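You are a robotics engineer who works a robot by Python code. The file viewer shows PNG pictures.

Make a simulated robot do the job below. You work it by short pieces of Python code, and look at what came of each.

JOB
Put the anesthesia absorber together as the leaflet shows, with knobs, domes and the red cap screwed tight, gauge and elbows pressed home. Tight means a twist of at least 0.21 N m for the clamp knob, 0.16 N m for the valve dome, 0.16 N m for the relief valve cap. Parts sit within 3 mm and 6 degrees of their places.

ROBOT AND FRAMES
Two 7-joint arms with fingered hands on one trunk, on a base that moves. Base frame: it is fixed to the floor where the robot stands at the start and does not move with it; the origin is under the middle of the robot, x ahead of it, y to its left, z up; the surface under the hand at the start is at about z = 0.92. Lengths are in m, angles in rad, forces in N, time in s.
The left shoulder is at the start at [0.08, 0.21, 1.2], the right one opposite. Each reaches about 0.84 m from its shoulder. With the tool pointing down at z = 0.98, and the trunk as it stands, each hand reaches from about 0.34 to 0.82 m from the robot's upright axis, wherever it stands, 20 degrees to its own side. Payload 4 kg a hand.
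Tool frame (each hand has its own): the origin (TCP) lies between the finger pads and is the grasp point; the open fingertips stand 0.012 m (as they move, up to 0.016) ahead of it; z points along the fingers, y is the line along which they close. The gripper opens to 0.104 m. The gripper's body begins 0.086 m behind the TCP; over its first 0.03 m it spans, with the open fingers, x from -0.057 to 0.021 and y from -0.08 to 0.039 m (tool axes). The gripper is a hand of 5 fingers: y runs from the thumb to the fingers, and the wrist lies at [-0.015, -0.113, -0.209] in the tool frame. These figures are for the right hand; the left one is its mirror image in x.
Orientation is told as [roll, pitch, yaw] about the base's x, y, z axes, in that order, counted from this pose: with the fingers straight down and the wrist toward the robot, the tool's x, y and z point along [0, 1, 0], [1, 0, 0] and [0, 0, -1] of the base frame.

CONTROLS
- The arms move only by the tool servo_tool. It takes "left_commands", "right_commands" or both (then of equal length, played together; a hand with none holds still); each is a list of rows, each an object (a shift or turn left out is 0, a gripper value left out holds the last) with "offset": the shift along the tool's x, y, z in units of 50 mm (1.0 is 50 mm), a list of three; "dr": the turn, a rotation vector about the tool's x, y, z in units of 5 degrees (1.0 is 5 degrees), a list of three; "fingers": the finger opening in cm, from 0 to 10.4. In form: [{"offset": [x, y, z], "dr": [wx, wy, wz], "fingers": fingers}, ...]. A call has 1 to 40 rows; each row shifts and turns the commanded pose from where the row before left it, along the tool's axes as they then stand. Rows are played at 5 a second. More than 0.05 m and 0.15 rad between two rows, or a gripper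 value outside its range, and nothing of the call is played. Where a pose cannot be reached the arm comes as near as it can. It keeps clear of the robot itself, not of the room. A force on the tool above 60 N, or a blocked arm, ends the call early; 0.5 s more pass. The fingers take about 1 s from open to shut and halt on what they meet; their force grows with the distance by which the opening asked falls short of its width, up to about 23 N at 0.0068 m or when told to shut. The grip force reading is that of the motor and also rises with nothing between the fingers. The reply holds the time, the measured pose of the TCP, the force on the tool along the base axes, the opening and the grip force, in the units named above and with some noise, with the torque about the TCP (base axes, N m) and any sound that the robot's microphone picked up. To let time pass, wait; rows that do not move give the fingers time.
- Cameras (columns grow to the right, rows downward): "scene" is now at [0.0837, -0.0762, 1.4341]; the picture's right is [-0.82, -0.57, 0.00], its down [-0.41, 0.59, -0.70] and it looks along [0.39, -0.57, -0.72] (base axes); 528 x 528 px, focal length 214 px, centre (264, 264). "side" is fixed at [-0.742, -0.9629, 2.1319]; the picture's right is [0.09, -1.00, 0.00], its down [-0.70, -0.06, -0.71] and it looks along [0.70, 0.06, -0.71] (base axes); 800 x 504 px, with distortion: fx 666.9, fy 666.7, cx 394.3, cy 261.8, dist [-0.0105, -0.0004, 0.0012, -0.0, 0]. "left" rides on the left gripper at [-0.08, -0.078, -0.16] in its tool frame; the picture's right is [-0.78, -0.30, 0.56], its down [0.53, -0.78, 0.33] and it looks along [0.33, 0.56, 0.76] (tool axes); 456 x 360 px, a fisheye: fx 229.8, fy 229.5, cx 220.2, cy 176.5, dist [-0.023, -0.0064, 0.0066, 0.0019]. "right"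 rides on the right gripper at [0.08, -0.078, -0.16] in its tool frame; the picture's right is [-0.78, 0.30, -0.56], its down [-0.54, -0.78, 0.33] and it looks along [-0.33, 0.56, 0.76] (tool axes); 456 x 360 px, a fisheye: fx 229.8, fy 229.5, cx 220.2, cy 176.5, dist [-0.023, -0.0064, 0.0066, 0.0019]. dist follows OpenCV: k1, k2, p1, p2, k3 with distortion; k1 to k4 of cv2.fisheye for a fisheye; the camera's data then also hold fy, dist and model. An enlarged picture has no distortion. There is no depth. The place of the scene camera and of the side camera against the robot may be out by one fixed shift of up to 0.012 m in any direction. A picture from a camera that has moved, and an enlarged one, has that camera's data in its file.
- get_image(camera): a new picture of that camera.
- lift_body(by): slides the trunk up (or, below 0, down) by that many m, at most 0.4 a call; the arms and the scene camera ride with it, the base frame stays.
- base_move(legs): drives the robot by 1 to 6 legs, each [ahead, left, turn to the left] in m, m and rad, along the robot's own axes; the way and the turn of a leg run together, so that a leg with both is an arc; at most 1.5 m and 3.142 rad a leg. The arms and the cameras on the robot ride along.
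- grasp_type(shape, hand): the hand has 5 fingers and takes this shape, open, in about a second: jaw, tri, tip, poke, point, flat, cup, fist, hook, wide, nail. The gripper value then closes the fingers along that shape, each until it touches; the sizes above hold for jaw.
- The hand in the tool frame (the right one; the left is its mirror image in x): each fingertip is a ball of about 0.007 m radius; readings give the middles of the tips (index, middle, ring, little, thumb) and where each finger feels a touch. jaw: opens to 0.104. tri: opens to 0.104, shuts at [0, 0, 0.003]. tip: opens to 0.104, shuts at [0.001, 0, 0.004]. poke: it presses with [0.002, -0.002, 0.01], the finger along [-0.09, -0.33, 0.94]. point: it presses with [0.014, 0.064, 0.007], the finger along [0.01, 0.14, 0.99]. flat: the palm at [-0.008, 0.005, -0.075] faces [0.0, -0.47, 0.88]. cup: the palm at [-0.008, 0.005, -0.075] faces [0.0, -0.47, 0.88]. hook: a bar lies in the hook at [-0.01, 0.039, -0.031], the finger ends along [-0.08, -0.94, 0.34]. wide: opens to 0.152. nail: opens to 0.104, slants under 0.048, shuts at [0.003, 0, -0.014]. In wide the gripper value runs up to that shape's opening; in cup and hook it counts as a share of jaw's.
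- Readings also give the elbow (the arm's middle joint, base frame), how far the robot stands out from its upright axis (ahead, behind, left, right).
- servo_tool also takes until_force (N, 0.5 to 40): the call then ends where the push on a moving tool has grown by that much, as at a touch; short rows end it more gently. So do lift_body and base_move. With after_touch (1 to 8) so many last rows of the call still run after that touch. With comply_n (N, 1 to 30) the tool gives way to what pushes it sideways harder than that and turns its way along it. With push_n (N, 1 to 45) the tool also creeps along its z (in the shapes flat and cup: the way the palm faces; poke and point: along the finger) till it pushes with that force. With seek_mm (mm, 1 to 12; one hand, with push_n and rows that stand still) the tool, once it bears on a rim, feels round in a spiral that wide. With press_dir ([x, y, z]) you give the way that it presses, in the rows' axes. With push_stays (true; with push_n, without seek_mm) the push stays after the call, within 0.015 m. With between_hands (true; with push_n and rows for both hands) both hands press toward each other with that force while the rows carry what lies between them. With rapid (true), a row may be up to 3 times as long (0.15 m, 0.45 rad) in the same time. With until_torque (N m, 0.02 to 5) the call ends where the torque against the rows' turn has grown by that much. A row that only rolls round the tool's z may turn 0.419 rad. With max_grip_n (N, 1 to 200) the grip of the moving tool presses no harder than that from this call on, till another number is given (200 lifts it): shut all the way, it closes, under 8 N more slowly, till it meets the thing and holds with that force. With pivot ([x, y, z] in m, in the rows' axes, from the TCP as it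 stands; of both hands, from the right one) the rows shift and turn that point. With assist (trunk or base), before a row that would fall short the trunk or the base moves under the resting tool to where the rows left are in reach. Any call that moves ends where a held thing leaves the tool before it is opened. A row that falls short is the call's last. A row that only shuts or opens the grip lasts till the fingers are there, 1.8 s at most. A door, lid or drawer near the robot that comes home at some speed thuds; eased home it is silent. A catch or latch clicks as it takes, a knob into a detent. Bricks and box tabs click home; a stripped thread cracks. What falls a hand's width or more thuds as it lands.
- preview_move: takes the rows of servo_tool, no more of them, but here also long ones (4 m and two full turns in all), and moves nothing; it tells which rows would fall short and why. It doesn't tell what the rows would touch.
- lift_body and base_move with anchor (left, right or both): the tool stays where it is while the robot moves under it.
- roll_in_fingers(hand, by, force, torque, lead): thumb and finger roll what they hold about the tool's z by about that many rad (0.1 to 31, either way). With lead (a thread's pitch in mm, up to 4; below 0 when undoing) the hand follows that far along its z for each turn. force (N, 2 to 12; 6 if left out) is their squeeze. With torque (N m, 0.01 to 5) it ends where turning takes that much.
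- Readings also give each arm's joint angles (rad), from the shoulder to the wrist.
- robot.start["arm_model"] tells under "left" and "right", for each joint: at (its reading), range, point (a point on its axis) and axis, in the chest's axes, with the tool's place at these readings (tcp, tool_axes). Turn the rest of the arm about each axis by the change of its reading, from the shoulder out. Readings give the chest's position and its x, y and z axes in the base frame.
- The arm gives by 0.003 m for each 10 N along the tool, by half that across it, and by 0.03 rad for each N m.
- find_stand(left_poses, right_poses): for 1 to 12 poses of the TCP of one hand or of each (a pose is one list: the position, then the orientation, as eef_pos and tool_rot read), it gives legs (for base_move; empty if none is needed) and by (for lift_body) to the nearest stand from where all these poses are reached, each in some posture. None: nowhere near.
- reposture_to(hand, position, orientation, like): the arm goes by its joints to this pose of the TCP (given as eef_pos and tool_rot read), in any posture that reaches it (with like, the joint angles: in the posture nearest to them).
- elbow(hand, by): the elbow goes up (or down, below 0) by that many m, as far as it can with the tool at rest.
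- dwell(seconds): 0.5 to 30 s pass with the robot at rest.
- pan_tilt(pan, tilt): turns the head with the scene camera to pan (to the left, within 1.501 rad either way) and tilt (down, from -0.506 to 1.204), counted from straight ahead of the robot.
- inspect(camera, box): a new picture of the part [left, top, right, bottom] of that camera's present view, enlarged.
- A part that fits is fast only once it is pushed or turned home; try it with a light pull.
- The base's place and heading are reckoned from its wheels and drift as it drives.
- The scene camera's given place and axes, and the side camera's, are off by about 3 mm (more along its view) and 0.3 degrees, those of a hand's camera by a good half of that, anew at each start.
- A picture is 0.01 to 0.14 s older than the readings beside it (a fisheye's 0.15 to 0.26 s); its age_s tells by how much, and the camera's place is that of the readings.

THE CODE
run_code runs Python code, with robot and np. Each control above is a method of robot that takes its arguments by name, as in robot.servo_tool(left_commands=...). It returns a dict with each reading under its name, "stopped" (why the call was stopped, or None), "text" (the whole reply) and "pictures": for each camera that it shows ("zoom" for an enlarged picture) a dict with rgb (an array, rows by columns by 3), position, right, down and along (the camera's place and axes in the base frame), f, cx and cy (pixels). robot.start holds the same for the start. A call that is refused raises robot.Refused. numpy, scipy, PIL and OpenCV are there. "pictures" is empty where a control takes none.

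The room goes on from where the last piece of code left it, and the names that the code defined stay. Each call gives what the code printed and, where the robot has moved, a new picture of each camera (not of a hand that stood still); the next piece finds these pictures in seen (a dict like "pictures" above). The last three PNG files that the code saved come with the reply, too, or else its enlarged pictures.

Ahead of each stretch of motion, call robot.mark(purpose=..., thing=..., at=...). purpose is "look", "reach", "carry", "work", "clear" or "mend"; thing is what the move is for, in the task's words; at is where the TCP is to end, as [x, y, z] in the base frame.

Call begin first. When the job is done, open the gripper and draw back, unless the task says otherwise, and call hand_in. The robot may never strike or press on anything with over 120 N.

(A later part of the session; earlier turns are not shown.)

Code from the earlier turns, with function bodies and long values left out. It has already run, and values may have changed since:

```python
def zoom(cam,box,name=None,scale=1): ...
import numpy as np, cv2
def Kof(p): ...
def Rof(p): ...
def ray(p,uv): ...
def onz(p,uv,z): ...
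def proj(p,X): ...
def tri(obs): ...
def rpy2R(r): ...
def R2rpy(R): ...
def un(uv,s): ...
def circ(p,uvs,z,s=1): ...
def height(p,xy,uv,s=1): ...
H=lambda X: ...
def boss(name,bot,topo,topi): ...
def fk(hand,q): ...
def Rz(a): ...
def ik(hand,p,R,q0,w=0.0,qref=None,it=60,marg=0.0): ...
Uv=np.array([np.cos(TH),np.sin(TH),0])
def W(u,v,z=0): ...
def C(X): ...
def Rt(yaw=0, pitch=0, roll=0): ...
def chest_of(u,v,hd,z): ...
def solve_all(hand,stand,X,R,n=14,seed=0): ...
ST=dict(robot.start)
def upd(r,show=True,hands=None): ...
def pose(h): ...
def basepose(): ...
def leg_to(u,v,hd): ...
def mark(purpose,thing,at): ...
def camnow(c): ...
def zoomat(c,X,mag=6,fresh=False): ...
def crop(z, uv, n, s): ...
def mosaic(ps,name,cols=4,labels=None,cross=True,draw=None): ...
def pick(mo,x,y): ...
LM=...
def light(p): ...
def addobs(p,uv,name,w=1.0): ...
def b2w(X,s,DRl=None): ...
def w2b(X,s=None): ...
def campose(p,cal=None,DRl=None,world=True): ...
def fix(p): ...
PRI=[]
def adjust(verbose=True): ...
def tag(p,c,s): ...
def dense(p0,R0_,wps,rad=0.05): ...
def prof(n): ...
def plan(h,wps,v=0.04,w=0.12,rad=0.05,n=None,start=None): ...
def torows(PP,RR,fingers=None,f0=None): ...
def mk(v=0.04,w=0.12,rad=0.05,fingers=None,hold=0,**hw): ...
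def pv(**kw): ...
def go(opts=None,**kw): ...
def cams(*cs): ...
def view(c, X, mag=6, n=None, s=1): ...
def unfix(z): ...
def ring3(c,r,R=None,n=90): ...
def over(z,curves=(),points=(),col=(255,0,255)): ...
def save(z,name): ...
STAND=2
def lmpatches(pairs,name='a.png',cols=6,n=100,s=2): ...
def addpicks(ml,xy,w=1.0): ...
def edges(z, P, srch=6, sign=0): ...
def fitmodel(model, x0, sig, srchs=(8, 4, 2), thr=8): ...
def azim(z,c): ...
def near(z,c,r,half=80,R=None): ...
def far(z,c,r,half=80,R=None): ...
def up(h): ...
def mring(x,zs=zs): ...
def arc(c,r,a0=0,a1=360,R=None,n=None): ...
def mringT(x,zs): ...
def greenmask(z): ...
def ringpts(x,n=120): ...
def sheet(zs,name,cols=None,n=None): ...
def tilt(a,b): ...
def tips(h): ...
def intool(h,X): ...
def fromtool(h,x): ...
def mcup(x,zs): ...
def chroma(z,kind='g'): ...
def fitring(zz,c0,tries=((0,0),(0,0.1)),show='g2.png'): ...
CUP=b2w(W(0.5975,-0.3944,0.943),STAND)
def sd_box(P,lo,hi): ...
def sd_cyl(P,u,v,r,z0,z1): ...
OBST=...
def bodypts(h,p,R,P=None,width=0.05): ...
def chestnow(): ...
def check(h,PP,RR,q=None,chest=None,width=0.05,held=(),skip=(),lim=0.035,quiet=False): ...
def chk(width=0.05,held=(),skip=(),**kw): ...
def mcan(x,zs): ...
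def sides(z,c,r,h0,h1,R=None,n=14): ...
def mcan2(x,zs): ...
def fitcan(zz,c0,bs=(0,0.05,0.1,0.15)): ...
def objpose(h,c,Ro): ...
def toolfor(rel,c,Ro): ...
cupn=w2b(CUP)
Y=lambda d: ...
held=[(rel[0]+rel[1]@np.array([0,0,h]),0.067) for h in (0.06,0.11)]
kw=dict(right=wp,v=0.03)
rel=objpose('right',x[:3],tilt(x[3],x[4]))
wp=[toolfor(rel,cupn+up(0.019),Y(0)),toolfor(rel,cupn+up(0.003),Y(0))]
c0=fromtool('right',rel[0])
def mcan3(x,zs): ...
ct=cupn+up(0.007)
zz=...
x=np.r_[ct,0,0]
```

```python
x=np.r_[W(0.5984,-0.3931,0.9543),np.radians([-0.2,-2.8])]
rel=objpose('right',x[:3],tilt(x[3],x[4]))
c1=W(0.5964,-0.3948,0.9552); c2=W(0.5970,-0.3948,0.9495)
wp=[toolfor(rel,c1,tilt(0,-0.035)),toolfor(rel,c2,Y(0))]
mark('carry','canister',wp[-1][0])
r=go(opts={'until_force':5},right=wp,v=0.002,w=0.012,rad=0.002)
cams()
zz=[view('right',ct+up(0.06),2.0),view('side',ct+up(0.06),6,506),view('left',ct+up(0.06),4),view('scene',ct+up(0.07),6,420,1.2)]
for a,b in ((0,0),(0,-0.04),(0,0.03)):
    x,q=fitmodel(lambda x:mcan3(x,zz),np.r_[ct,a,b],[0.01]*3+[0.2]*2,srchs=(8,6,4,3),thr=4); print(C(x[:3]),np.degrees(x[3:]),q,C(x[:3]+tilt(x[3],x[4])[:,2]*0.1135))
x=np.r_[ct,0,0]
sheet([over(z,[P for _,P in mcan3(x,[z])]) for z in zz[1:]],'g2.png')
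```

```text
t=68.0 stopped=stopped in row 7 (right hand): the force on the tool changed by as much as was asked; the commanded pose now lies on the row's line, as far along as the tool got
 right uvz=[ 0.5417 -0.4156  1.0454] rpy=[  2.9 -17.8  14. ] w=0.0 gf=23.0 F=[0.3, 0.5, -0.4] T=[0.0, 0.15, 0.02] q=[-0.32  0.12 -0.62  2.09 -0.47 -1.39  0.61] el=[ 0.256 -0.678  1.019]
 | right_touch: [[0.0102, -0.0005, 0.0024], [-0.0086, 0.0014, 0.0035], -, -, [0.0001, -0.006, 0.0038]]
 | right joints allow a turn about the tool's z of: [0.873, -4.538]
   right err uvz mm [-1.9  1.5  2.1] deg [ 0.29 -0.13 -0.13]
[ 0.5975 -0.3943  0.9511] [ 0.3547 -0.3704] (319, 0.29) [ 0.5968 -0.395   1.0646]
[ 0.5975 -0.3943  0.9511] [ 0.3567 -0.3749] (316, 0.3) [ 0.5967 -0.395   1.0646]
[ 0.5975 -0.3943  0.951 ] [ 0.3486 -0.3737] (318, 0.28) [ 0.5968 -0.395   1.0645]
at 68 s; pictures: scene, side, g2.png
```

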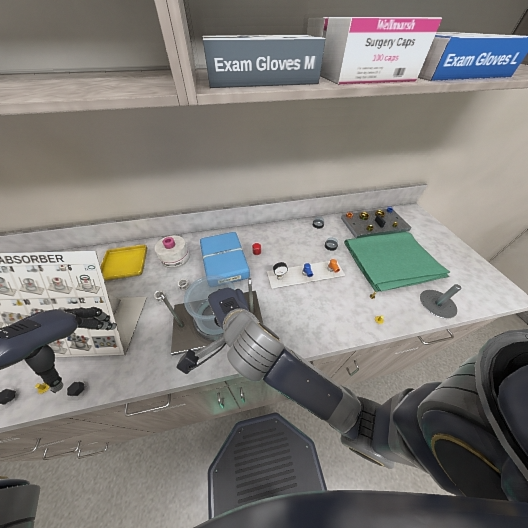

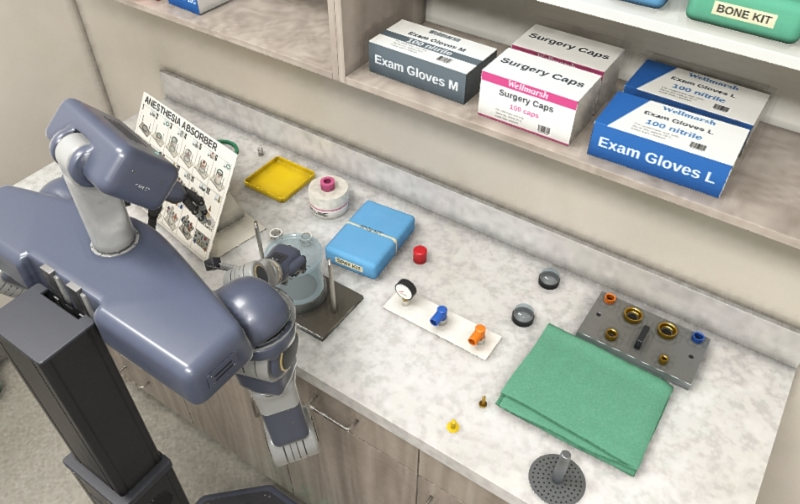

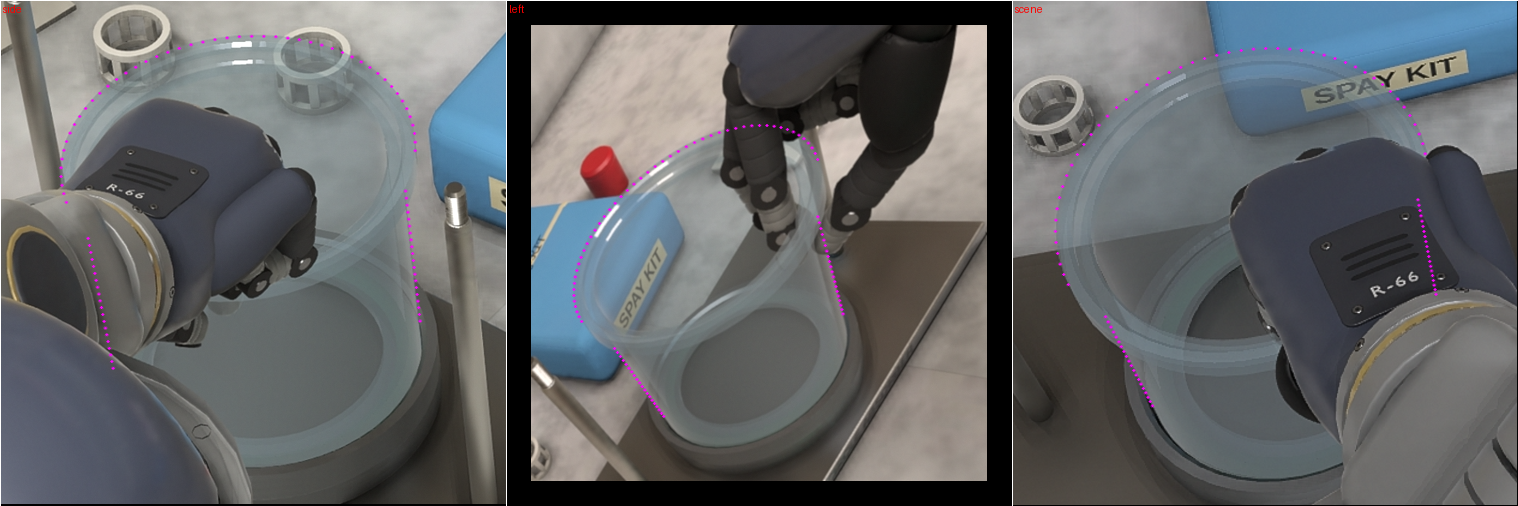

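```python
c0=W(0.51,-1.114,0.919)
zz=[view('scene',c0+up(0.04),6,260,2),view('side',c0+up(0.04),6,506)]
def mscr(x,zs):
    R=tilt(x[3],x[4]);c=x[:3];n=R[:,2];o=[]
    for z in zs: o+=[(z,near(z,c,x[5],85,R)),(z,far(z,c+n*0.002,x[5],85,R)),(z,far(z,c+n*x[7],x[6]-0.0005,70,R))]+[(z,s) for s in sides(z,c,x[6],0.01,x[7]-0.004,R,20)]
    return o
x,q=fitmodel(lambda x:mscr(x,zz),np.r_[c0,0,0,0.054,0.0095,0.08],[0.01,0.01,0.001,1e-4,1e-4,0.004,0.002,0.02],srchs=(20,12,6,4,3),thr=4); print(C(x[:3]),x[3:],q); scr=x.copy()
c0=W(0.904,-0.245,0.919)
z2=[view('scene',c0+up(0.04),6,260,2),view('side',c0+up(0.04),6,400,1.3)]
def mlime(x,zs):
    R=tilt(x[3],x[4]);c=x[:3];n=R[:,2];o=[]
    for z in zs: o+=[(z,near(z,c,x[5],70,R)),(z,far(z,c+n*x[6],x[5],85,R)),(z,far(z,c+n*x[8],x[7],80,R)),(z,near(z,c+n*x[6],x[7],80,R))]+[(z,s) for s in sides(z,c,x[5],0.005,x[6]-0.004,R,12)]+[(z,s) for s in sides(z,c,x[7],x[6]+0.002,x[8]-0.002,R,12)]
    return o
y,q=fitmodel(lambda x:mlime(x,z2),np.r_[c0,0,0,0.054,0.069,0.020,0.091],[0.01,0.01,0.001,1e-4,1e-4,0.004,0.004,0.002,0.004],srchs=(12,6,4,3),thr=4); print(C(y[:3]),y[3:],q); lime=y.copy()
sheet([over(z,[P for _,P in mscr(x,[z])]) for z in zz]+[over(z,[P for _,P in mlime(y,[z])]) for z in z2],'g2.png',2)
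```

```text
[ 0.5099 -1.1128  0.9193] [0.     0.     0.0542 0.01   0.0856] (239, 0.36)
[ 0.9025 -0.2457  0.9162] [ 0.     -0.      0.054   0.0701  0.0199  0.0923] (419, 0.27)
at 68 s; pictures: g2.png
```

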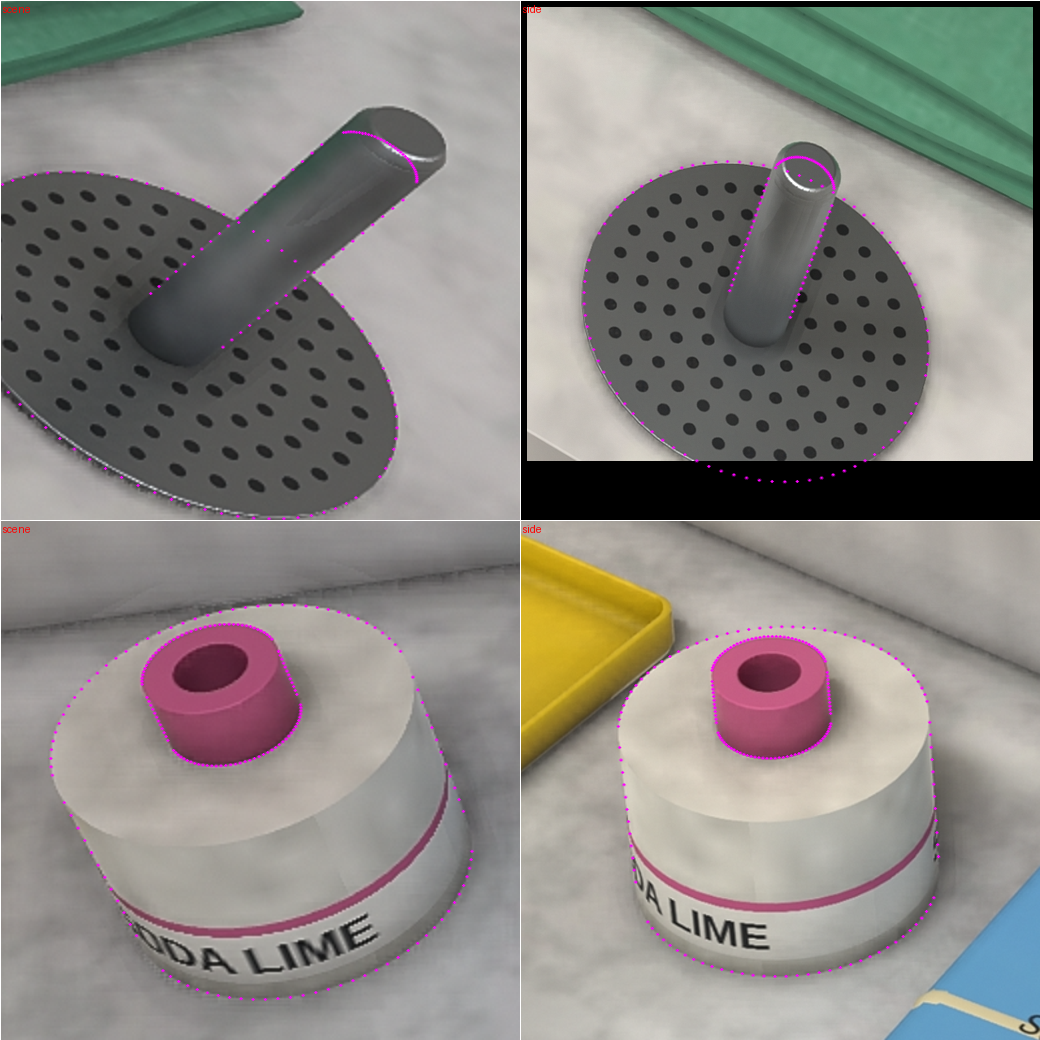

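```python
OBST['canister']=lambda P:sd_cyl(P,0.595,-0.3915,0.067,0.92,1.064)
p,R=pose('right'); gS=W(0.5099,-1.1128,1.006)
kw=dict(right=[(p+up(0.045)-0.008*Uv,R),(W(0.47,-0.56,1.10),Rt(-5,-10)),(W(0.49,-1.0,1.08),Rt(-40)),(gS+up(0.045),Rt(-45))],fingers=4.2)
chk(**kw)
cmd,pl=mk(**kw); q,_,_=check('right',*pl['right'],quiet=True)
for pit in (0,-8):
    PP,RR=plan('right',[(gS+up(0.1),Rt(-40,pit)),(W(0.56,-0.62,1.215),Rt(0,pit)),(cupn+up(0.26),Rt(15,pit)),(cupn+up(0.21),Rt(15,pit))],start=(gS,Rt(-45,pit)))
    check('right',PP,RR,q=q,width=0.02,held=[([0,0,0.08],0.054)])
    PP,RR=plan('right',[(gS+up(0.1),Rt(-40,pit)),(W(0.70,-0.60,1.17),Rt(0,pit)),(W(0.69,-0.42,1.17),Rt(15,pit)),(cupn+up(0.225),Rt(15,pit))],start=(gS,Rt(-45,pit)))
    check('right',PP,RR,q=q,width=0.02,held=[([0,0,0.08],0.054)])
```

```text
right rows 22 ikerr 0.0169 q_end [ 0.93  0.73  0.25  1.45  0.06 -1.55 -0.37] elbow [ 0.342 -0.816  1.083] q6min -1.96 {('canister', 'knuckle'): (0.007, 0), ('canister', 'finger'): (-0.021, 0), ('canister', 'thumb'): (0.014, 0), ('rodR', 'knuckle'): (0.035, 3)}
right rows 24 ikerr 0.0000 q_end [ 0.09  1.38 -1.23  1.75  0.81 -1.72  1.16] elbow [ 0.517 -0.717  1.258] q6min -2.01 {('counter', 'held'): (-0.047, 0), ('rodR', 'held'): (-0.027, 19), ('canister', 'held'): (-0.045, 24)}
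right rows 25 ikerr 0.0000 q_end [-0.23  1.02 -0.66  1.74  0.27 -2.01  0.72] elbow [ 0.471 -0.627  1.148] q6min -2.01 {('counter', 'held'): (-0.047, 0), ('canister', 'held'): (-0.03, 25)}
right rows 24 ikerr 0.0000 q_end [ 0.1   1.3  -1.25  1.85  0.61 -1.72  1.19] elbow [ 0.511 -0.72   1.235] q6min -2.01 {('counter', 'held'): (-0.046, 0), ('rodR', 'held'): (-0.03, 19), ('canister', 'held'): (-0.044, 24)}
right rows 25 ikerr 0.0000 q_end [-0.42  0.83 -0.43  1.85 -0.08 -1.94  0.51] elbow [ 0.423 -0.593  1.105] q6min -1.94 {('counter', 'held'): (-0.046, 0), ('canister', 'held'): (-0.029, 25)}
at 68 s; pictures: none, as the robot has not moved
```

```python
p,R=pose('right'); gL=W(0.9035,-0.2457,1.003)
wr=[(p+up(0.05)-0.006*Uv,R),(W(0.535,-0.45,1.145),Rt(10,-17)),(W(0.56,-0.70,1.13),Rt(-10,-12)),(W(0.51,-1.03,1.08),Rt(-40)),(gS+up(0.045),Rt(-45))]
wl=[(W(0.52,-0.25,1.16),Rt(-5,-5)),(W(0.68,-0.29,1.15),Rt(20,-5)),(W(0.87,-0.26,1.09),Rt(28)),(gL+up(0.045),Rt(28))]
chk(right=wr,width=0.042); chk(left=wl,width=0.065)
cmd,pl=mk(right=wr,left=wl)
q,_,_=check('left',*pl['left'],quiet=True)
check('left',*plan('left',[(gL,Rt(28))],start=(gL+up(0.045),Rt(28))),q=q,skip=['lime'])
# gap between the two arms
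A=pl['left'];B=pl['right'];print(min(np.min(np.linalg.norm(bodypts('left',A[0][i],A[1][i])[0][:,None]-bodypts('right',B[0][i],B[1][i])[0][None],axis=-1)) for i in range(len(A[0]))))
```

```text
right rows 22 ikerr 0.0000 q_end [ 0.91  0.73  0.28  1.45  0.05 -1.56 -0.38] elbow [ 0.346 -0.814  1.084] q6min -1.94 {('canister', 'knuckle'): (0.007, 0), ('canister', 'finger'): (-0.022, 0), ('canister', 'thumb'): (0.01, 0)}
left rows 17 ikerr 0.0000 q_end [ 0.18  1.38 -1.24  0.5   0.7  -1.12  0.9 ] elbow [ 0.515 -0.18   1.257] q6min -1.76 {('rodL', 'thumb'): (0.031, 8), ('lime', 'finger'): (0.026, 17), ('lime', 'thumb'): (0.026, 17)}
left rows 2 ikerr 0.0000 q_end [ 0.15  1.32 -1.25  0.43  0.68 -1.03  0.92] elbow [ 0.512 -0.19   1.238] q6min -1.12 {}
0.13712898072919366
at 68 s; pictures: none, as the robot has not moved
```

```python
mark('clear','canister',wr[0][0])
upd(robot.servo_tool(right_commands=[{'fingers':4.2}]),hands=['right'])
mark('reach','screen and soda lime',gS+up(0.045))
upd(robot.grasp_type(shape='tri',hand='left'),False)
r=go(right=wr,left=wl,fingers={'left':6.4,'right':4.4})
cams()
zs_=[view('right',scr[:3]+up(0.05),2.5)]; zl=[view('left',lime[:3]+up(0.06),2.5)]
x,q=fitmodel(lambda x:mscr(x,zs_+[zz[0]]),np.r_[scr[:3],0,0,0.0542,0.01,0.095],[0.01,0.01,0.001,1e-4,1e-4,0.0001,0.0001,0.004],srchs=(8,6,4,3),thr=4); print(C(x[:3]),x[3:],q)
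y,q=fitmodel(lambda x:mlime(x,zl),np.r_[lime[:2],0.919,lime[3:]],[0.01,0.01,0.0003,1e-4,1e-4,0.0001,0.0001,0.0001,0.0001],srchs=(12,8,6,4,3),thr=4); print(C(y[:3]),y[3:],q)
sheet([over(z,[P for _,P in mscr(x,[z])]) for z in zs_]+[over(z,[P for _,P in mlime(y,[z])]) for z in zl],'g2.png',2)
print(ST['left_fingertips'],ST['right_fingertips'])
```

```text
t=69.7 stopped=None
 right uvz=[ 0.5416 -0.4157  1.0431] rpy=[  2.9 -17.8  14. ] w=0.042 gf=0.0 F=[0.1, -0.4, 0.7] T=[0.03, -0.02, 0.02] q=[-0.32  0.12 -0.62  2.09 -0.47 -1.39  0.61] el=[ 0.255 -0.677  1.018]
 | left_mean force: [-0.04, -0.11, -0.02]
 | right_mean force: [0.08, 0.12, 0.56]
 | right joints allow a turn about the tool's z of: [0.873, -4.538]
t=76.3 stopped=None
 right uvz=[ 0.5115 -1.1126  1.0503] rpy=[  0.1   0.1 -45. ] w=0.0437 gf=0.0 F=[0.3, -0.3, 0.1] T=[0.04, 0.01, -0.02] q=[ 0.9   0.72  0.3   1.47  0.04 -1.56 -0.39] el=[ 0.346 -0.811  1.081]
 left uvz=[ 0.9036 -0.2469  1.0469] rpy=[ 0.2 -0.1 27.8] w=0.0631 gf=0.1 F=[0.4, 0.8, -1.2] T=[-0.03, -0.02, 0.0] q=[ 0.2   1.35 -1.18  0.55  0.64 -1.14  0.9 ] el=[ 0.513 -0.177  1.246]
 | left joints allow a turn about the tool's z of: [1.047, -0.349]
 | right joints allow a turn about the tool's z of: [2.443, -1.745]
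   right err uvz mm [ 1.6  0.2 -0.7] deg [0.16 0.   0.02]
   left err uvz mm [ 0.1 -1.2 -1.1] deg [ 0.23  0.06 -0.15]
[ 0.5106 -1.1143  0.9183] [0.     0.     0.0542 0.01   0.097 ] (294, 0.45)
[ 0.8982 -0.2415  0.9176] [ 0.     -0.      0.054   0.0701  0.0204  0.0909] (205, 0.25)
[[-0.0096, 0.0384, 0.0036], [0.0098, 0.0394, 0.0046], [0.0244, -0.0077, -0.0552], [0.0367, -0.0076, -0.0617], [0.0, -0.0399, 0.0031]] [[0.0092, 0.0287, 0.0039], [-0.0091, 0.0284, 0.0037], [-0.0251, -0.0073, -0.0556], [-0.0367, -0.0086, -0.0615], [0.0002, -0.0307, 0.0041]]
at 76 s; pictures: scene, right, left, side, g2.png
```

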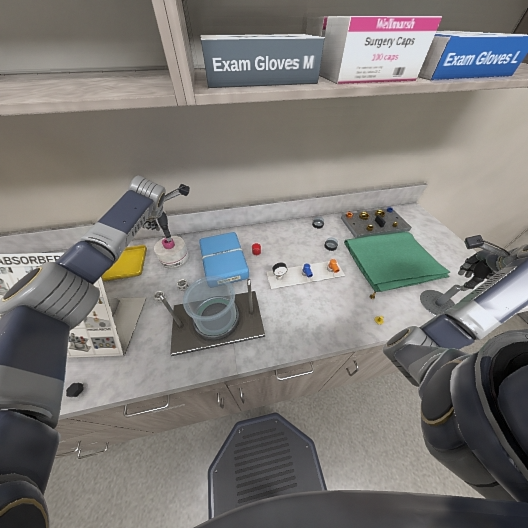

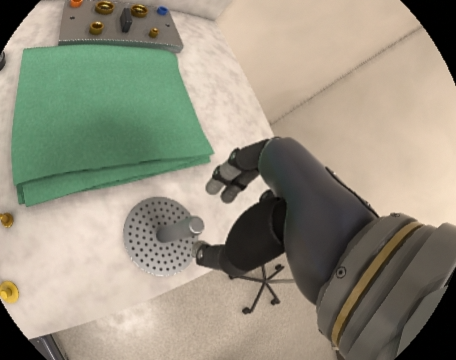

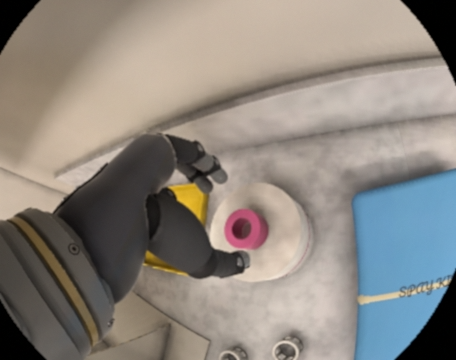

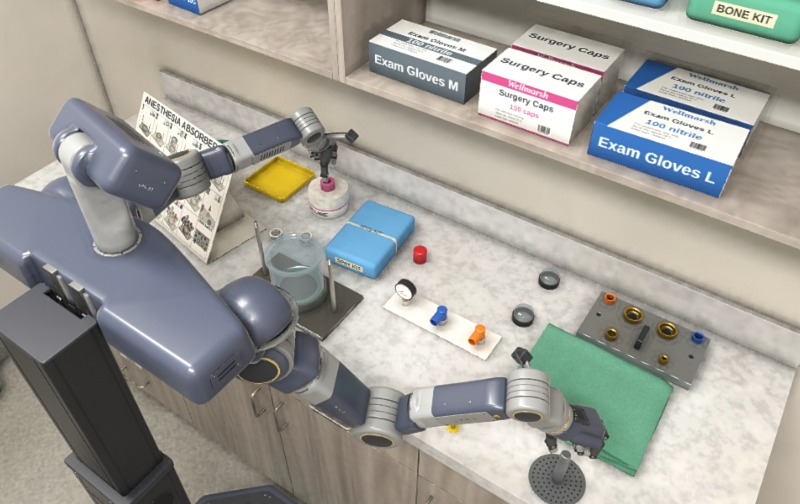

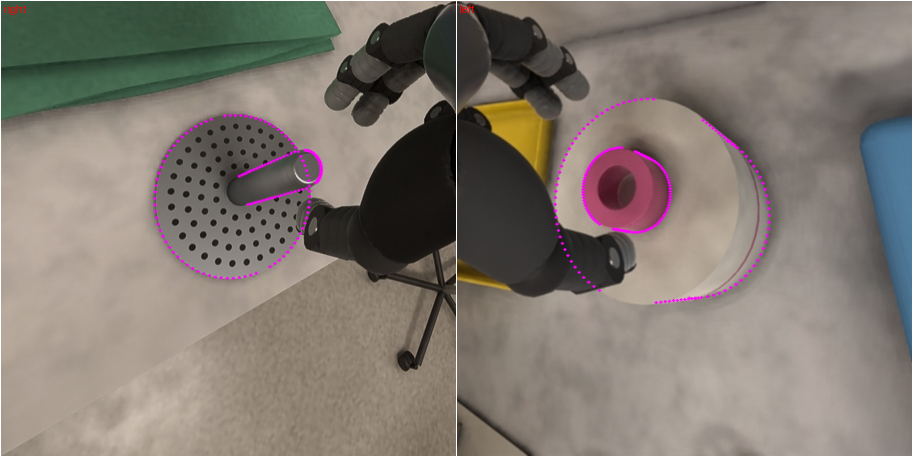

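```python
LM['hub']=b2w(W(0.901,-0.244,1.010),STAND); LM['stem']=b2w(W(0.5105,-1.1135,1.015),STAND)
LM['cage1']=W(0.716,-0.21,0.9405); LM['cage2']=W(0.751,-0.281,0.9405)
prs=[('scene','hub'),('side','hub'),('left','hub'),('right','stem'),('scene','cage1'),('side','cage1'),('left','cage1'),('side','stem'),('scene','cage2'),('side','cage2'),('left','cage2'),('right','yB')]
ps=[]
for c,k in prs:
    X=w2b(LM[k]); mg=6 if c in('scene','side') else 4
    z=view(c,X,mg); d=np.dot(X-z['position'],z['along']); n=int(0.06*z['f']/d)
    ps.append(crop(z,proj(z,X),n,300/n))
ps=[p if p['rgb'].shape[0]==300 else crop(p,(150,150),300,1) for p in ps]
ml=(mosaic(ps,'g2.png',4,[c+' '+k for c,k in prs]),[k for c,k in prs])
```

```text
at 76 s; pictures: g2.png
```

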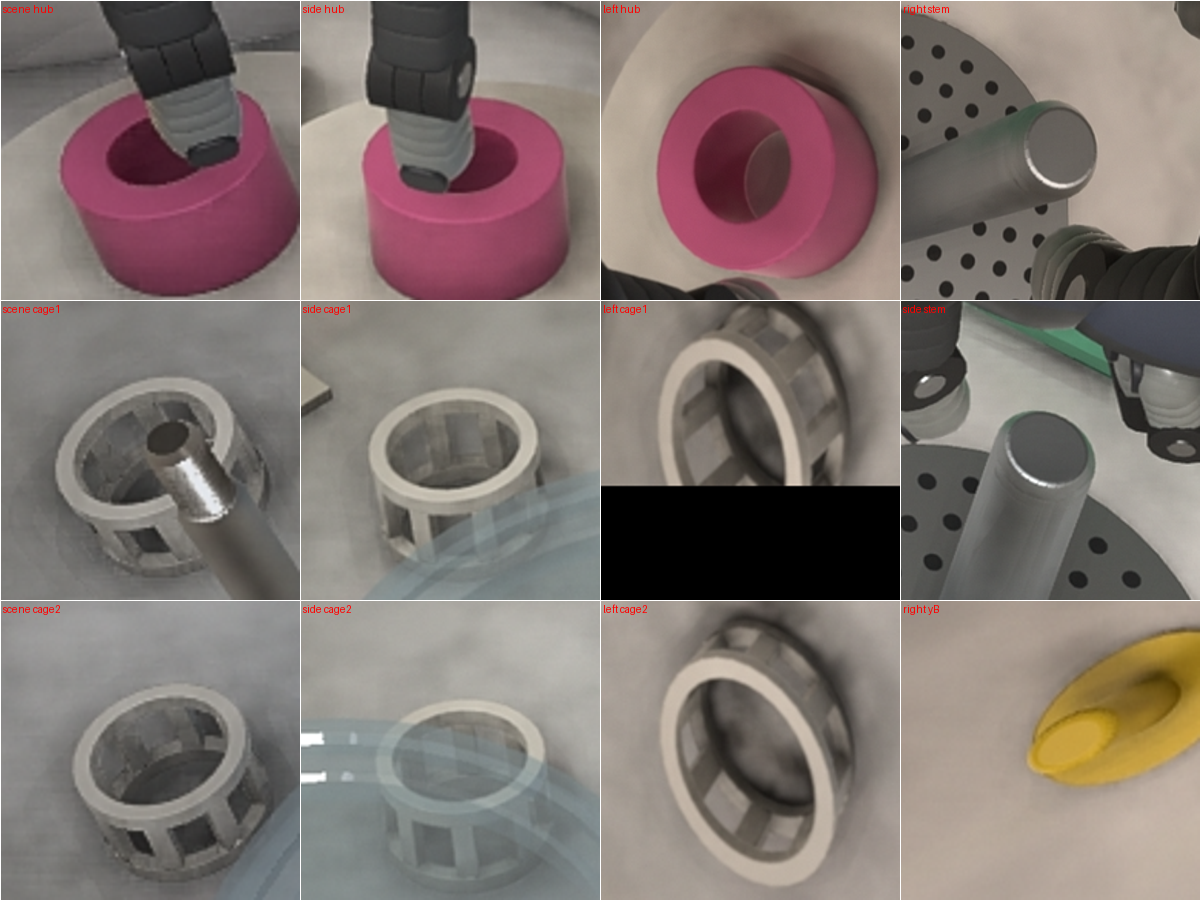

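```python
addpicks(ml,[(743,166),(1058,146),(145,446),(454,444),(1048,448),(160,744),(461,750),(747,768),(1074,740)])
addobs(unfix(z2[0]),(210,147),'hub');addobs(unfix(z2[1]),(249,152),'hub');addobs(unfix(zz[0]),(407,131),'stem')
PRI.append(lambda L,D:[(L['hub'][2]-1.011)/5e-4,(L['FL'][2]-0.929)/5e-4,(L['cage1'][2]-L['cage2'][2])/2e-4,(L['cage1'][2]-0.9397)/1e-3])
adjust()
for k,v in LM.items(): print(k,C(w2b(v)))
```

```text
cost 31.524802965927975 n 55
shift [-0.6  6.4 -7.1]
scene [-2.6 -0.3  1.  -0.8 -2.  -2.1]
side [ 2.   0.6  1.5  1.5 -1.1  1.7]
left [ 2.3  1.4  0.  -4.6 -1.3 -3.5]
right [ 0.8  0.9 -2.7 -0.1  0.4  0.1]
{0: [0.0, 0.0, 0.0], 1: [0.6, 2.3, -5.4], 2: [-0.2, 3.1, -6.1]}
[('right', 1, 'red', np.float64(1.3)), ('scene', 0, 'red', np.float64(2.0)), ('scene', 2, 'FL', np.float64(1.1)), ('left', 2, 'red', np.float64(1.0)), ('right', 2, 'BR', np.float64(1.1)), ('right', 2, 'red', np.float64(0.9))]
rodL [ 0.593  -0.2857  1.1053]
rodR [ 0.5952 -0.5018  1.1053]
FL [ 0.514  -0.2606  0.9289]
BR [ 0.6743 -0.5271  0.9288]
yB [ 0.494  -0.8891  0.9411]
red [ 0.8649 -0.5661  0.9542]
BL [ 0.6717 -0.2594  0.9289]
yA [0.4953 0.0535 0.9411]
cup [ 0.5962 -0.3946  0.943 ]
hub [ 0.8958 -0.2459  1.0109]
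stem [ 0.5091 -1.1137  1.0163]
cage1 [ 0.7149 -0.2114  0.9416]
cage2 [ 0.7496 -0.2846  0.9416]
at 76 s; pictures: none, as the robot has not moved
```

```python
def ballcurve(z,X,r=0.007):
    d=np.array(z['position'])-X;d/=np.linalg.norm(d);a=np.cross(d,[0.3,0.2,1]);a/=np.linalg.norm(a);b=np.cross(d,a);t=np.linspace(0,2*np.pi,28)[:,None]
    return X+r*(np.cos(t)*a+np.sin(t)*b)
def patch(c,X,size=0.06,px=300,mg=None):
    z=view(c,X,mg or (6 if c in('scene','side') else 4)); d=np.dot(X-z['position'],z['along']); n=int(size*z['f']/d)
    p=crop(z,proj(z,X),n,px/n+1e-6); return p
TL=tips('left');TR=tips('right')
prs=[('scene',TL[4]),('side',TL[4]),('left',TL[4]),('left',TL[0]),('side',TR[4]),('right',TR[4]),('right',TR[0]),('scene',TR[0])]
ps=[patch(c,X,0.045) for c,X in prs]
mosaic([over(p,[ballcurve(p,X) for X in np.r_[TL[[0,1,4]],TR[[0,1,4]]]]) for p in ps],'g2.png',4,[c for c,X in prs]);
```

```text
at 76 s; pictures: g2.png
```

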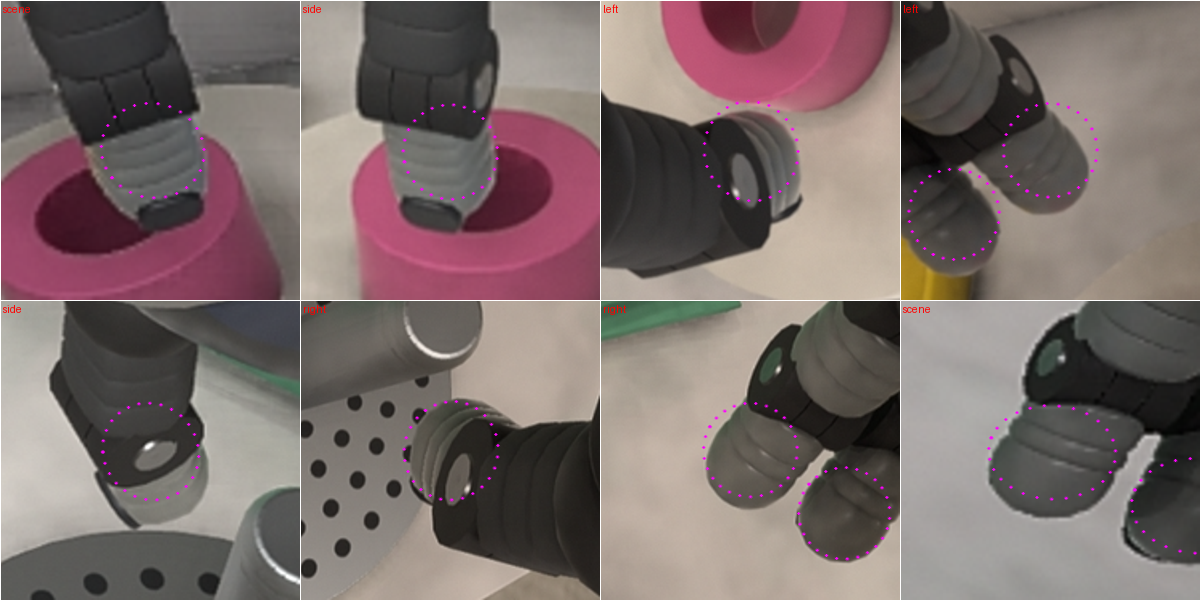

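```python
gL=W(0.8962,-0.2452,1.0045); gS=W(0.5088,-1.1128,1.008)
mark('reach','screen and soda lime',gS)
r=go(opts={'until_force':4},right=[(gS+up(0.02),Rt(-45)),(gS,Rt(-45))],left=[(gL+up(0.022),Rt(28)),(gL,Rt(28))],v=0.008)
if not r['stopped']:
    r=upd(robot.servo_tool(right_commands=[{'fingers':0},{}],left_commands=[{'fingers':0},{}])); print(r['left_fingertips'],r['right_fingertips'])
    pl_,Rl=pose('left');pr_,Rr=pose('right')
    mark('carry','screen and soda lime',pr_+up(0.03))
    r=go(right=[(pr_+up(0.03),Rr)],left=[(pl_+up(0.03),Rl)],v=0.01,hold=2); print(r['left_fingertips'],r['right_fingertips'])
```

```text
t=78.7 stopped=None
 right uvz=[ 0.5078 -1.113   1.0091] rpy=[  0.2   0.1 -45. ] w=0.0437 gf=0.0 F=[0.4, -0.4, 0.2] T=[0.02, 0.0, 0.03] q=[ 0.89  0.63  0.32  1.44  0.07 -1.45 -0.41] el=[ 0.334 -0.799  1.066]
 left uvz=[ 0.8958 -0.243   1.0046] rpy=[ 0.2 -0.1 27.8] w=0.0631 gf=0.1 F=[0.2, -0.5, -0.8] T=[0.02, -0.06, 0.0] q=[ 0.22  1.28 -1.23  0.56  0.62 -1.08  0.95] el=[ 0.504 -0.172  1.228]
 | left joints allow a turn about the tool's z of: [1.047, -0.349]
 | right joints allow a turn about the tool's z of: [2.443, -1.745]
   right err uvz mm [-1.  -0.2  1.1] deg [ 0.24 -0.08  0.02]
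   left err uvz mm [-0.4  2.2  0.1] deg [ 0.23  0.06 -0.15]
t=81.0 stopped=None
 left uvz=[ 0.8952 -0.2437  1.0042] rpy=[ 0.2 -0.1 27.8] w=0.0315 gf=15.5 F=[2.4, 0.2, 0.5] T=[-0.02, -0.07, -0.01] q=[ 0.22  1.28 -1.23  0.56  0.62 -1.08  0.95] el=[ 0.504 -0.172  1.228]
 right uvz=[ 0.5077 -1.1129  1.0091] rpy=[  0.1   0.1 -45.1] w=0.0127 gf=15.8 F=[-0.3, -0.3, 0.3] T=[0.02, 0.04, -0.02] q=[ 0.89  0.63  0.32  1.44  0.07 -1.45 -0.41] el=[ 0.336 -0.798  1.069]
 | left_mean force: [0.81, 0.21, -0.05]
 | left_touch: [[-0.0076, 0.0197, 0.0043], [0.0068, 0.0184, 0.004], -, -, [-0.0015, -0.0186, 0.003]]
 | right_mean force: [-0.01, -0.11, 0.12]
 | right_touch: [[0.0061, 0.0072, 0.0032], [-0.0042, 0.0077, 0.0054], -, -, [-0.0002, -0.0104, 0.0028]]
 | left joints allow a turn about the tool's z of: [1.047, -0.349]
 | right joints allow a turn about the tool's z of: [2.443, -1.745]
[[-0.0088, 0.0246, 0.0042], [0.0082, 0.022, 0.0034], [0.0255, -0.0061, -0.0606], [0.0362, -0.008, -0.0678], [-0.0005, -0.0227, 0.0031]] [[0.0091, 0.0108, 0.0031], [-0.0084, 0.0118, 0.0032], [-0.0243, -0.0078, -0.0616], [-0.0358, -0.0081, -0.0676], [-0.0002, -0.0154, 0.0033]]
t=83.0 stopped=None
 right uvz=[ 0.5081 -1.1137  1.0386] rpy=[  0.1   0.1 -45.1] w=0.011 gf=23.3 F=[0.5, 0.8, -1.3] T=[-0.01, -0.03, 0.03] q=[ 0.9   0.69  0.31  1.47  0.05 -1.54 -0.4 ] el=[ 0.342 -0.806  1.074]
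 left uvz=[ 0.8964 -0.2434  1.0336] rpy=[ 0.2 -0.1 27.8] w=0.0289 gf=23.2 F=[-0.3, -0.9, -6.4] T=[0.04, 0.04, 0.0] q=[ 0.24  1.32 -1.21  0.61  0.63 -1.14  0.93] el=[ 0.507 -0.167  1.238]
 | left_mean force: [0.28, 0.19, -6.47]
 | left_touch: [[-0.0074, 0.0204, 0.0039], [0.0082, 0.018, 0.0043], -, -, [-0.0021, -0.0181, 0.0028]]
 | right_mean force: [0.38, 0.13, -1.36]
 | right_touch: [[0.0068, 0.0078, 0.0032], [-0.0049, 0.0078, 0.0049], -, -, [-0.0013, -0.0087, 0.0015]]
 | left joints allow a turn about the tool's z of: [1.047, -0.524]
 | right joints allow a turn about the tool's z of: [2.443, -1.745]
   right err uvz mm [ 0.4 -0.8 -0.5] deg [-0. -0. -0.]
   left err uvz mm [ 1.2  0.3 -0.6] deg [-0.03  0.05 -0.  ]
[[-0.0081, 0.0241, 0.004], [0.0082, 0.022, 0.0034], [0.0256, -0.0044, -0.0646], [0.0369, -0.0064, -0.0702], [-0.0009, -0.0225, 0.0029]] [[0.0099, 0.0111, 0.0031], [-0.008, 0.0114, 0.0043], [-0.025, -0.0042, -0.0659], [-0.037, -0.0061, -0.0696], [-0.0003, -0.0143, 0.0022]]
at 83 s; pictures: scene, right, left, side
```

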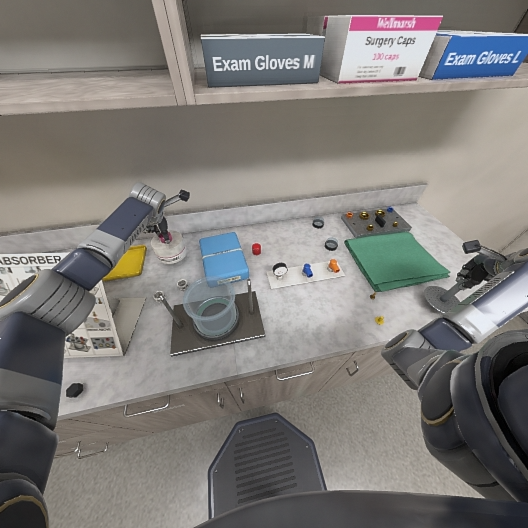

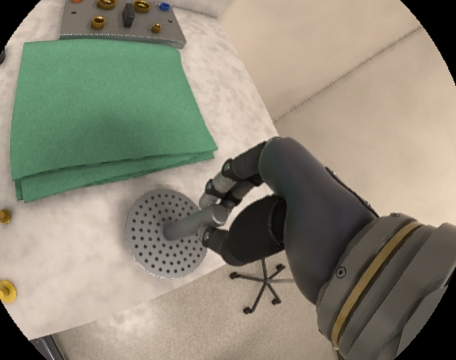

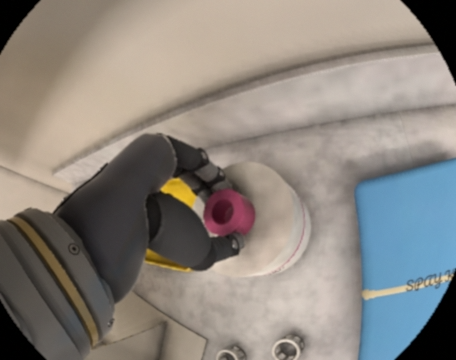

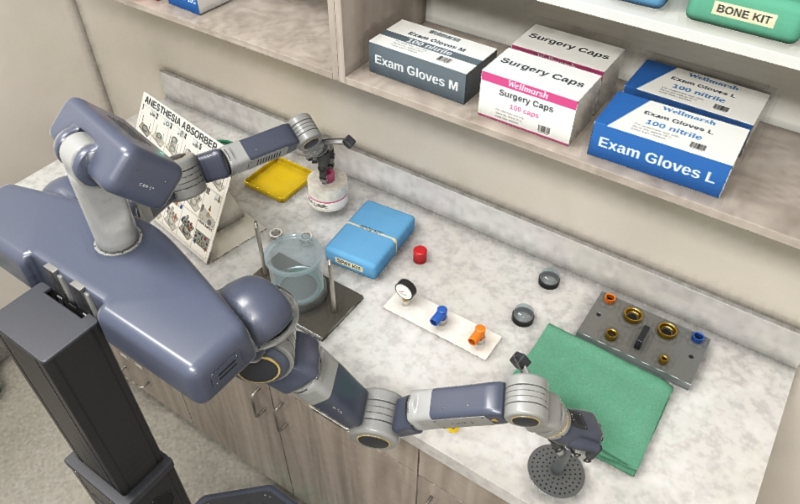

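```python
del OBST['lime']
cupn=w2b(CUP)
kw=dict(right=[(W(0.53,-1.0,1.075),Rt(-35)),(W(0.59,-0.70,1.09),Rt(0))],left=[(W(0.85,-0.26,1.055),Rt(26)),(W(0.765,-0.27,1.06),Rt(20))],v=0.035)
chk(width=0.03,**kw)
mark('carry','screen and soda lime',kw['right'][-1][0])
r=go(**kw)
upd(robot.lift_body(by=0.12)); print(basepose())
kw=dict(right=[(W(0.596,-0.50,1.225),Rt(18)),(cupn+up(0.275),Rt(25)),(cupn+up(0.228),Rt(25))],v=0.03,rad=0.035)
chk(width=0.02,held=[([0.054*np.cos(a),0.054*np.sin(a),0.089],0.003) for a in np.arange(0,6.2,0.5)],**kw)
```

```text
right rows 15 ikerr 0.0000 q_end [ 0.23  0.42 -0.06  2.16  0.13 -1.94 -0.08] elbow [ 0.334 -0.697  1.039] q6min -1.94 {}
left rows 15 ikerr 0.0000 q_end [ 0.6   1.19 -1.3   1.44  0.58 -1.47  1.07] elbow [ 0.453 -0.082  1.203] q6min -1.47 {}
t=87.1 stopped=None
 right uvz=[ 0.5886 -0.6997  1.0903] rpy=[-0.1 -0.2  0.3] w=0.0101 gf=23.1 F=[0.1, 0.0, -1.2] T=[0.0, -0.01, -0.01] q=[ 0.22  0.42 -0.06  2.17  0.13 -1.94 -0.08] el=[ 0.328 -0.699  1.034]
 left uvz=[ 0.7643 -0.2712  1.0607] rpy=[-0.5  0.1 20.5] w=0.0287 gf=23.1 F=[0.0, 0.5, -6.1] T=[0.02, 0.0, 0.0] q=[ 0.61  1.2  -1.3   1.45  0.59 -1.46  1.09] el=[ 0.447 -0.08   1.205]
 | left_touch: [[-0.0076, 0.0195, 0.0046], [0.0073, 0.0177, 0.0041], -, -, [-0.0008, -0.0189, 0.0027]]
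 | right_touch: [[0.0084, 0.0068, 0.005], [-0.005, 0.008, 0.0044], -, -, [0.0001, -0.0093, 0.0032]]
 | left joints allow a turn about the tool's z of: [2.269, -1.745]
 | right joints allow a turn about the tool's z of: [3.665, -3.665]
   right err uvz mm [-1.4  0.3  0.3] deg [-0.06 -0.17  0.34]
   left err uvz mm [-0.7 -1.2  0.7] deg [-0.47 -0.05  0.46]
t=89.1 stopped=None
 left uvz=[ 0.7634 -0.2709  1.18  ] rpy=[-0.5  0.1 20.6] w=0.0287 gf=23.5 F=[0.5, -0.4, -6.8] T=[0.03, -0.01, 0.02] q=[ 0.61  1.2  -1.31  1.45  0.6  -1.46  1.1 ] el=[ 0.449 -0.08   1.328]
 right uvz=[ 0.5889 -0.7     1.2105] rpy=[-0.1 -0.1  0.3] w=0.0111 gf=23.3 F=[0.2, -0.1, -1.9] T=[-0.01, 0.0, 0.04] q=[ 0.25  0.41 -0.09  2.17  0.14 -1.92 -0.07] el=[ 0.327 -0.703  1.158]
 | left_touch: [[-0.0074, 0.0196, 0.0049], [0.0069, 0.0184, 0.004], -, -, [-0.0011, -0.0185, 0.0028]]
 | right_touch: [[0.0045, 0.0088, 0.0034], [-0.0068, 0.0035, 0.0058], -, -, [0.0048, -0.0094, 0.0024]]
(array([ 0.1475, -0.4631]), np.float64(-0.2291831180523295), 1.4383)
right rows 14 ikerr 0.0000 q_end [-0.34  0.56 -0.43  1.77  0.02 -1.68  0.36] elbow [ 0.371 -0.631  1.176] q6min -1.96 {('rodR', 'held'): (0.023, 6), ('canister', 'held'): (0.015, 14)}
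at 89 s; pictures: scene, right, left, side
```

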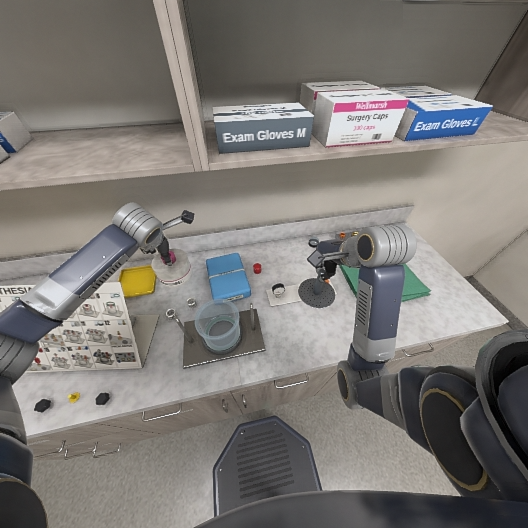

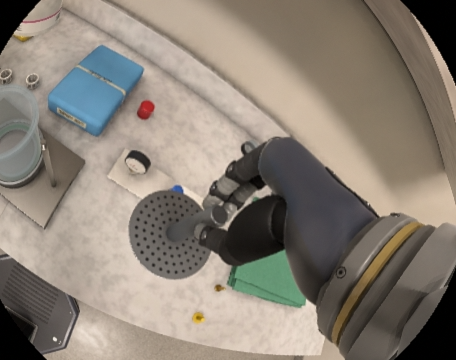

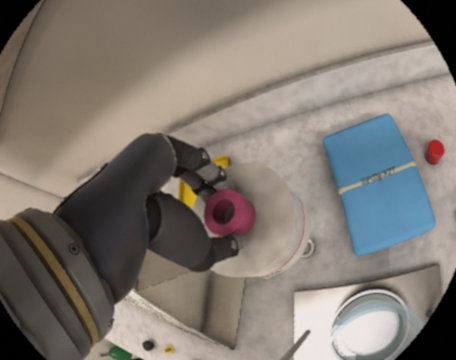

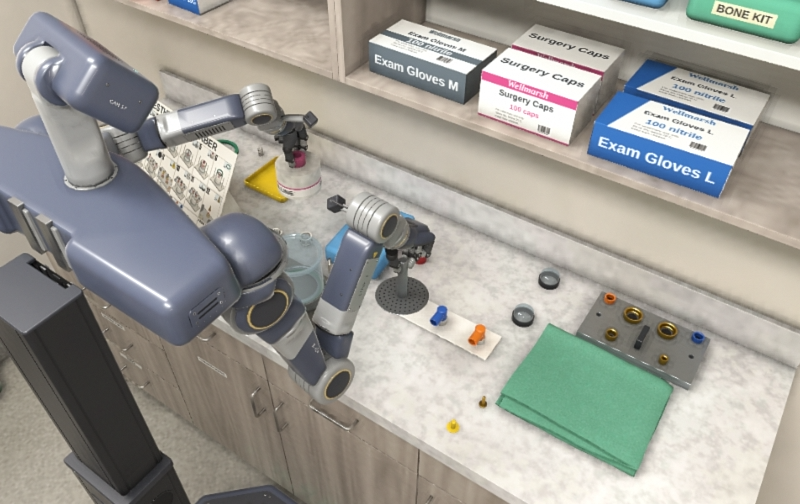

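```python
cams()
c0=fromtool('right',[0,-0.001,0.090])
zz=[view('right',c0+up(0.03),2.5),view('side',c0+up(0.04),6,456),view('scene',c0+up(0.03),6,456)]
def mscr2(x,zs):
    R=tilt(x[3],x[4]);c=x[:3];n=R[:,2];o=[]
    for z in zs: o+=[(z,near(z,c,0.0542,88,R)),(z,far(z,c+n*0.002,0.0542,88,R))]+[(z,s) for s in sides(z,c,0.01,0.006,0.06,R,20)]
    return o
x,q=fitmodel(lambda x:mscr2(x,zz),np.r_[c0,0,0],[0.01]*3+[0.1]*2,srchs=(12,8,6,4,3),thr=4); print(C(x[:3]),np.degrees(x[3:]),q,intool('right',x[:3]))
relS=objpose('right',x[:3],tilt(x[3],x[4]))
ct=cupn+up(0.007)
z3=[view('scene',ct+up(0.07),6,456),view('left',ct+up(0.08),3.5),view('right',ct+up(0.08),4)]
y,q=fitmodel(lambda x:mcan3(x,z3),np.r_[ct,0,0],[0.01]*3+[0.002]*2,srchs=(8,6,4,3),thr=4); print(C(y[:3]),np.degrees(y[3:]),q,C(cupn))
sheet([over(z,[P for _,P in mscr2(x,[z])]) for z in zz]+[over(z,[P for _,P in mcan3(y,[z])]) for z in z3],'g2.png',3)
```

```text
[ 0.585  -0.6995  1.1192] [-0.6077  2.0409] (377, 0.46) [ 0.0006 -0.0039  0.0913]
[ 0.5948 -0.3938  0.9501] [ 0.0779 -0.0704] (212, 0.31) [ 0.5962 -0.3946  0.943 ]
at 89 s; pictures: g2.png
```

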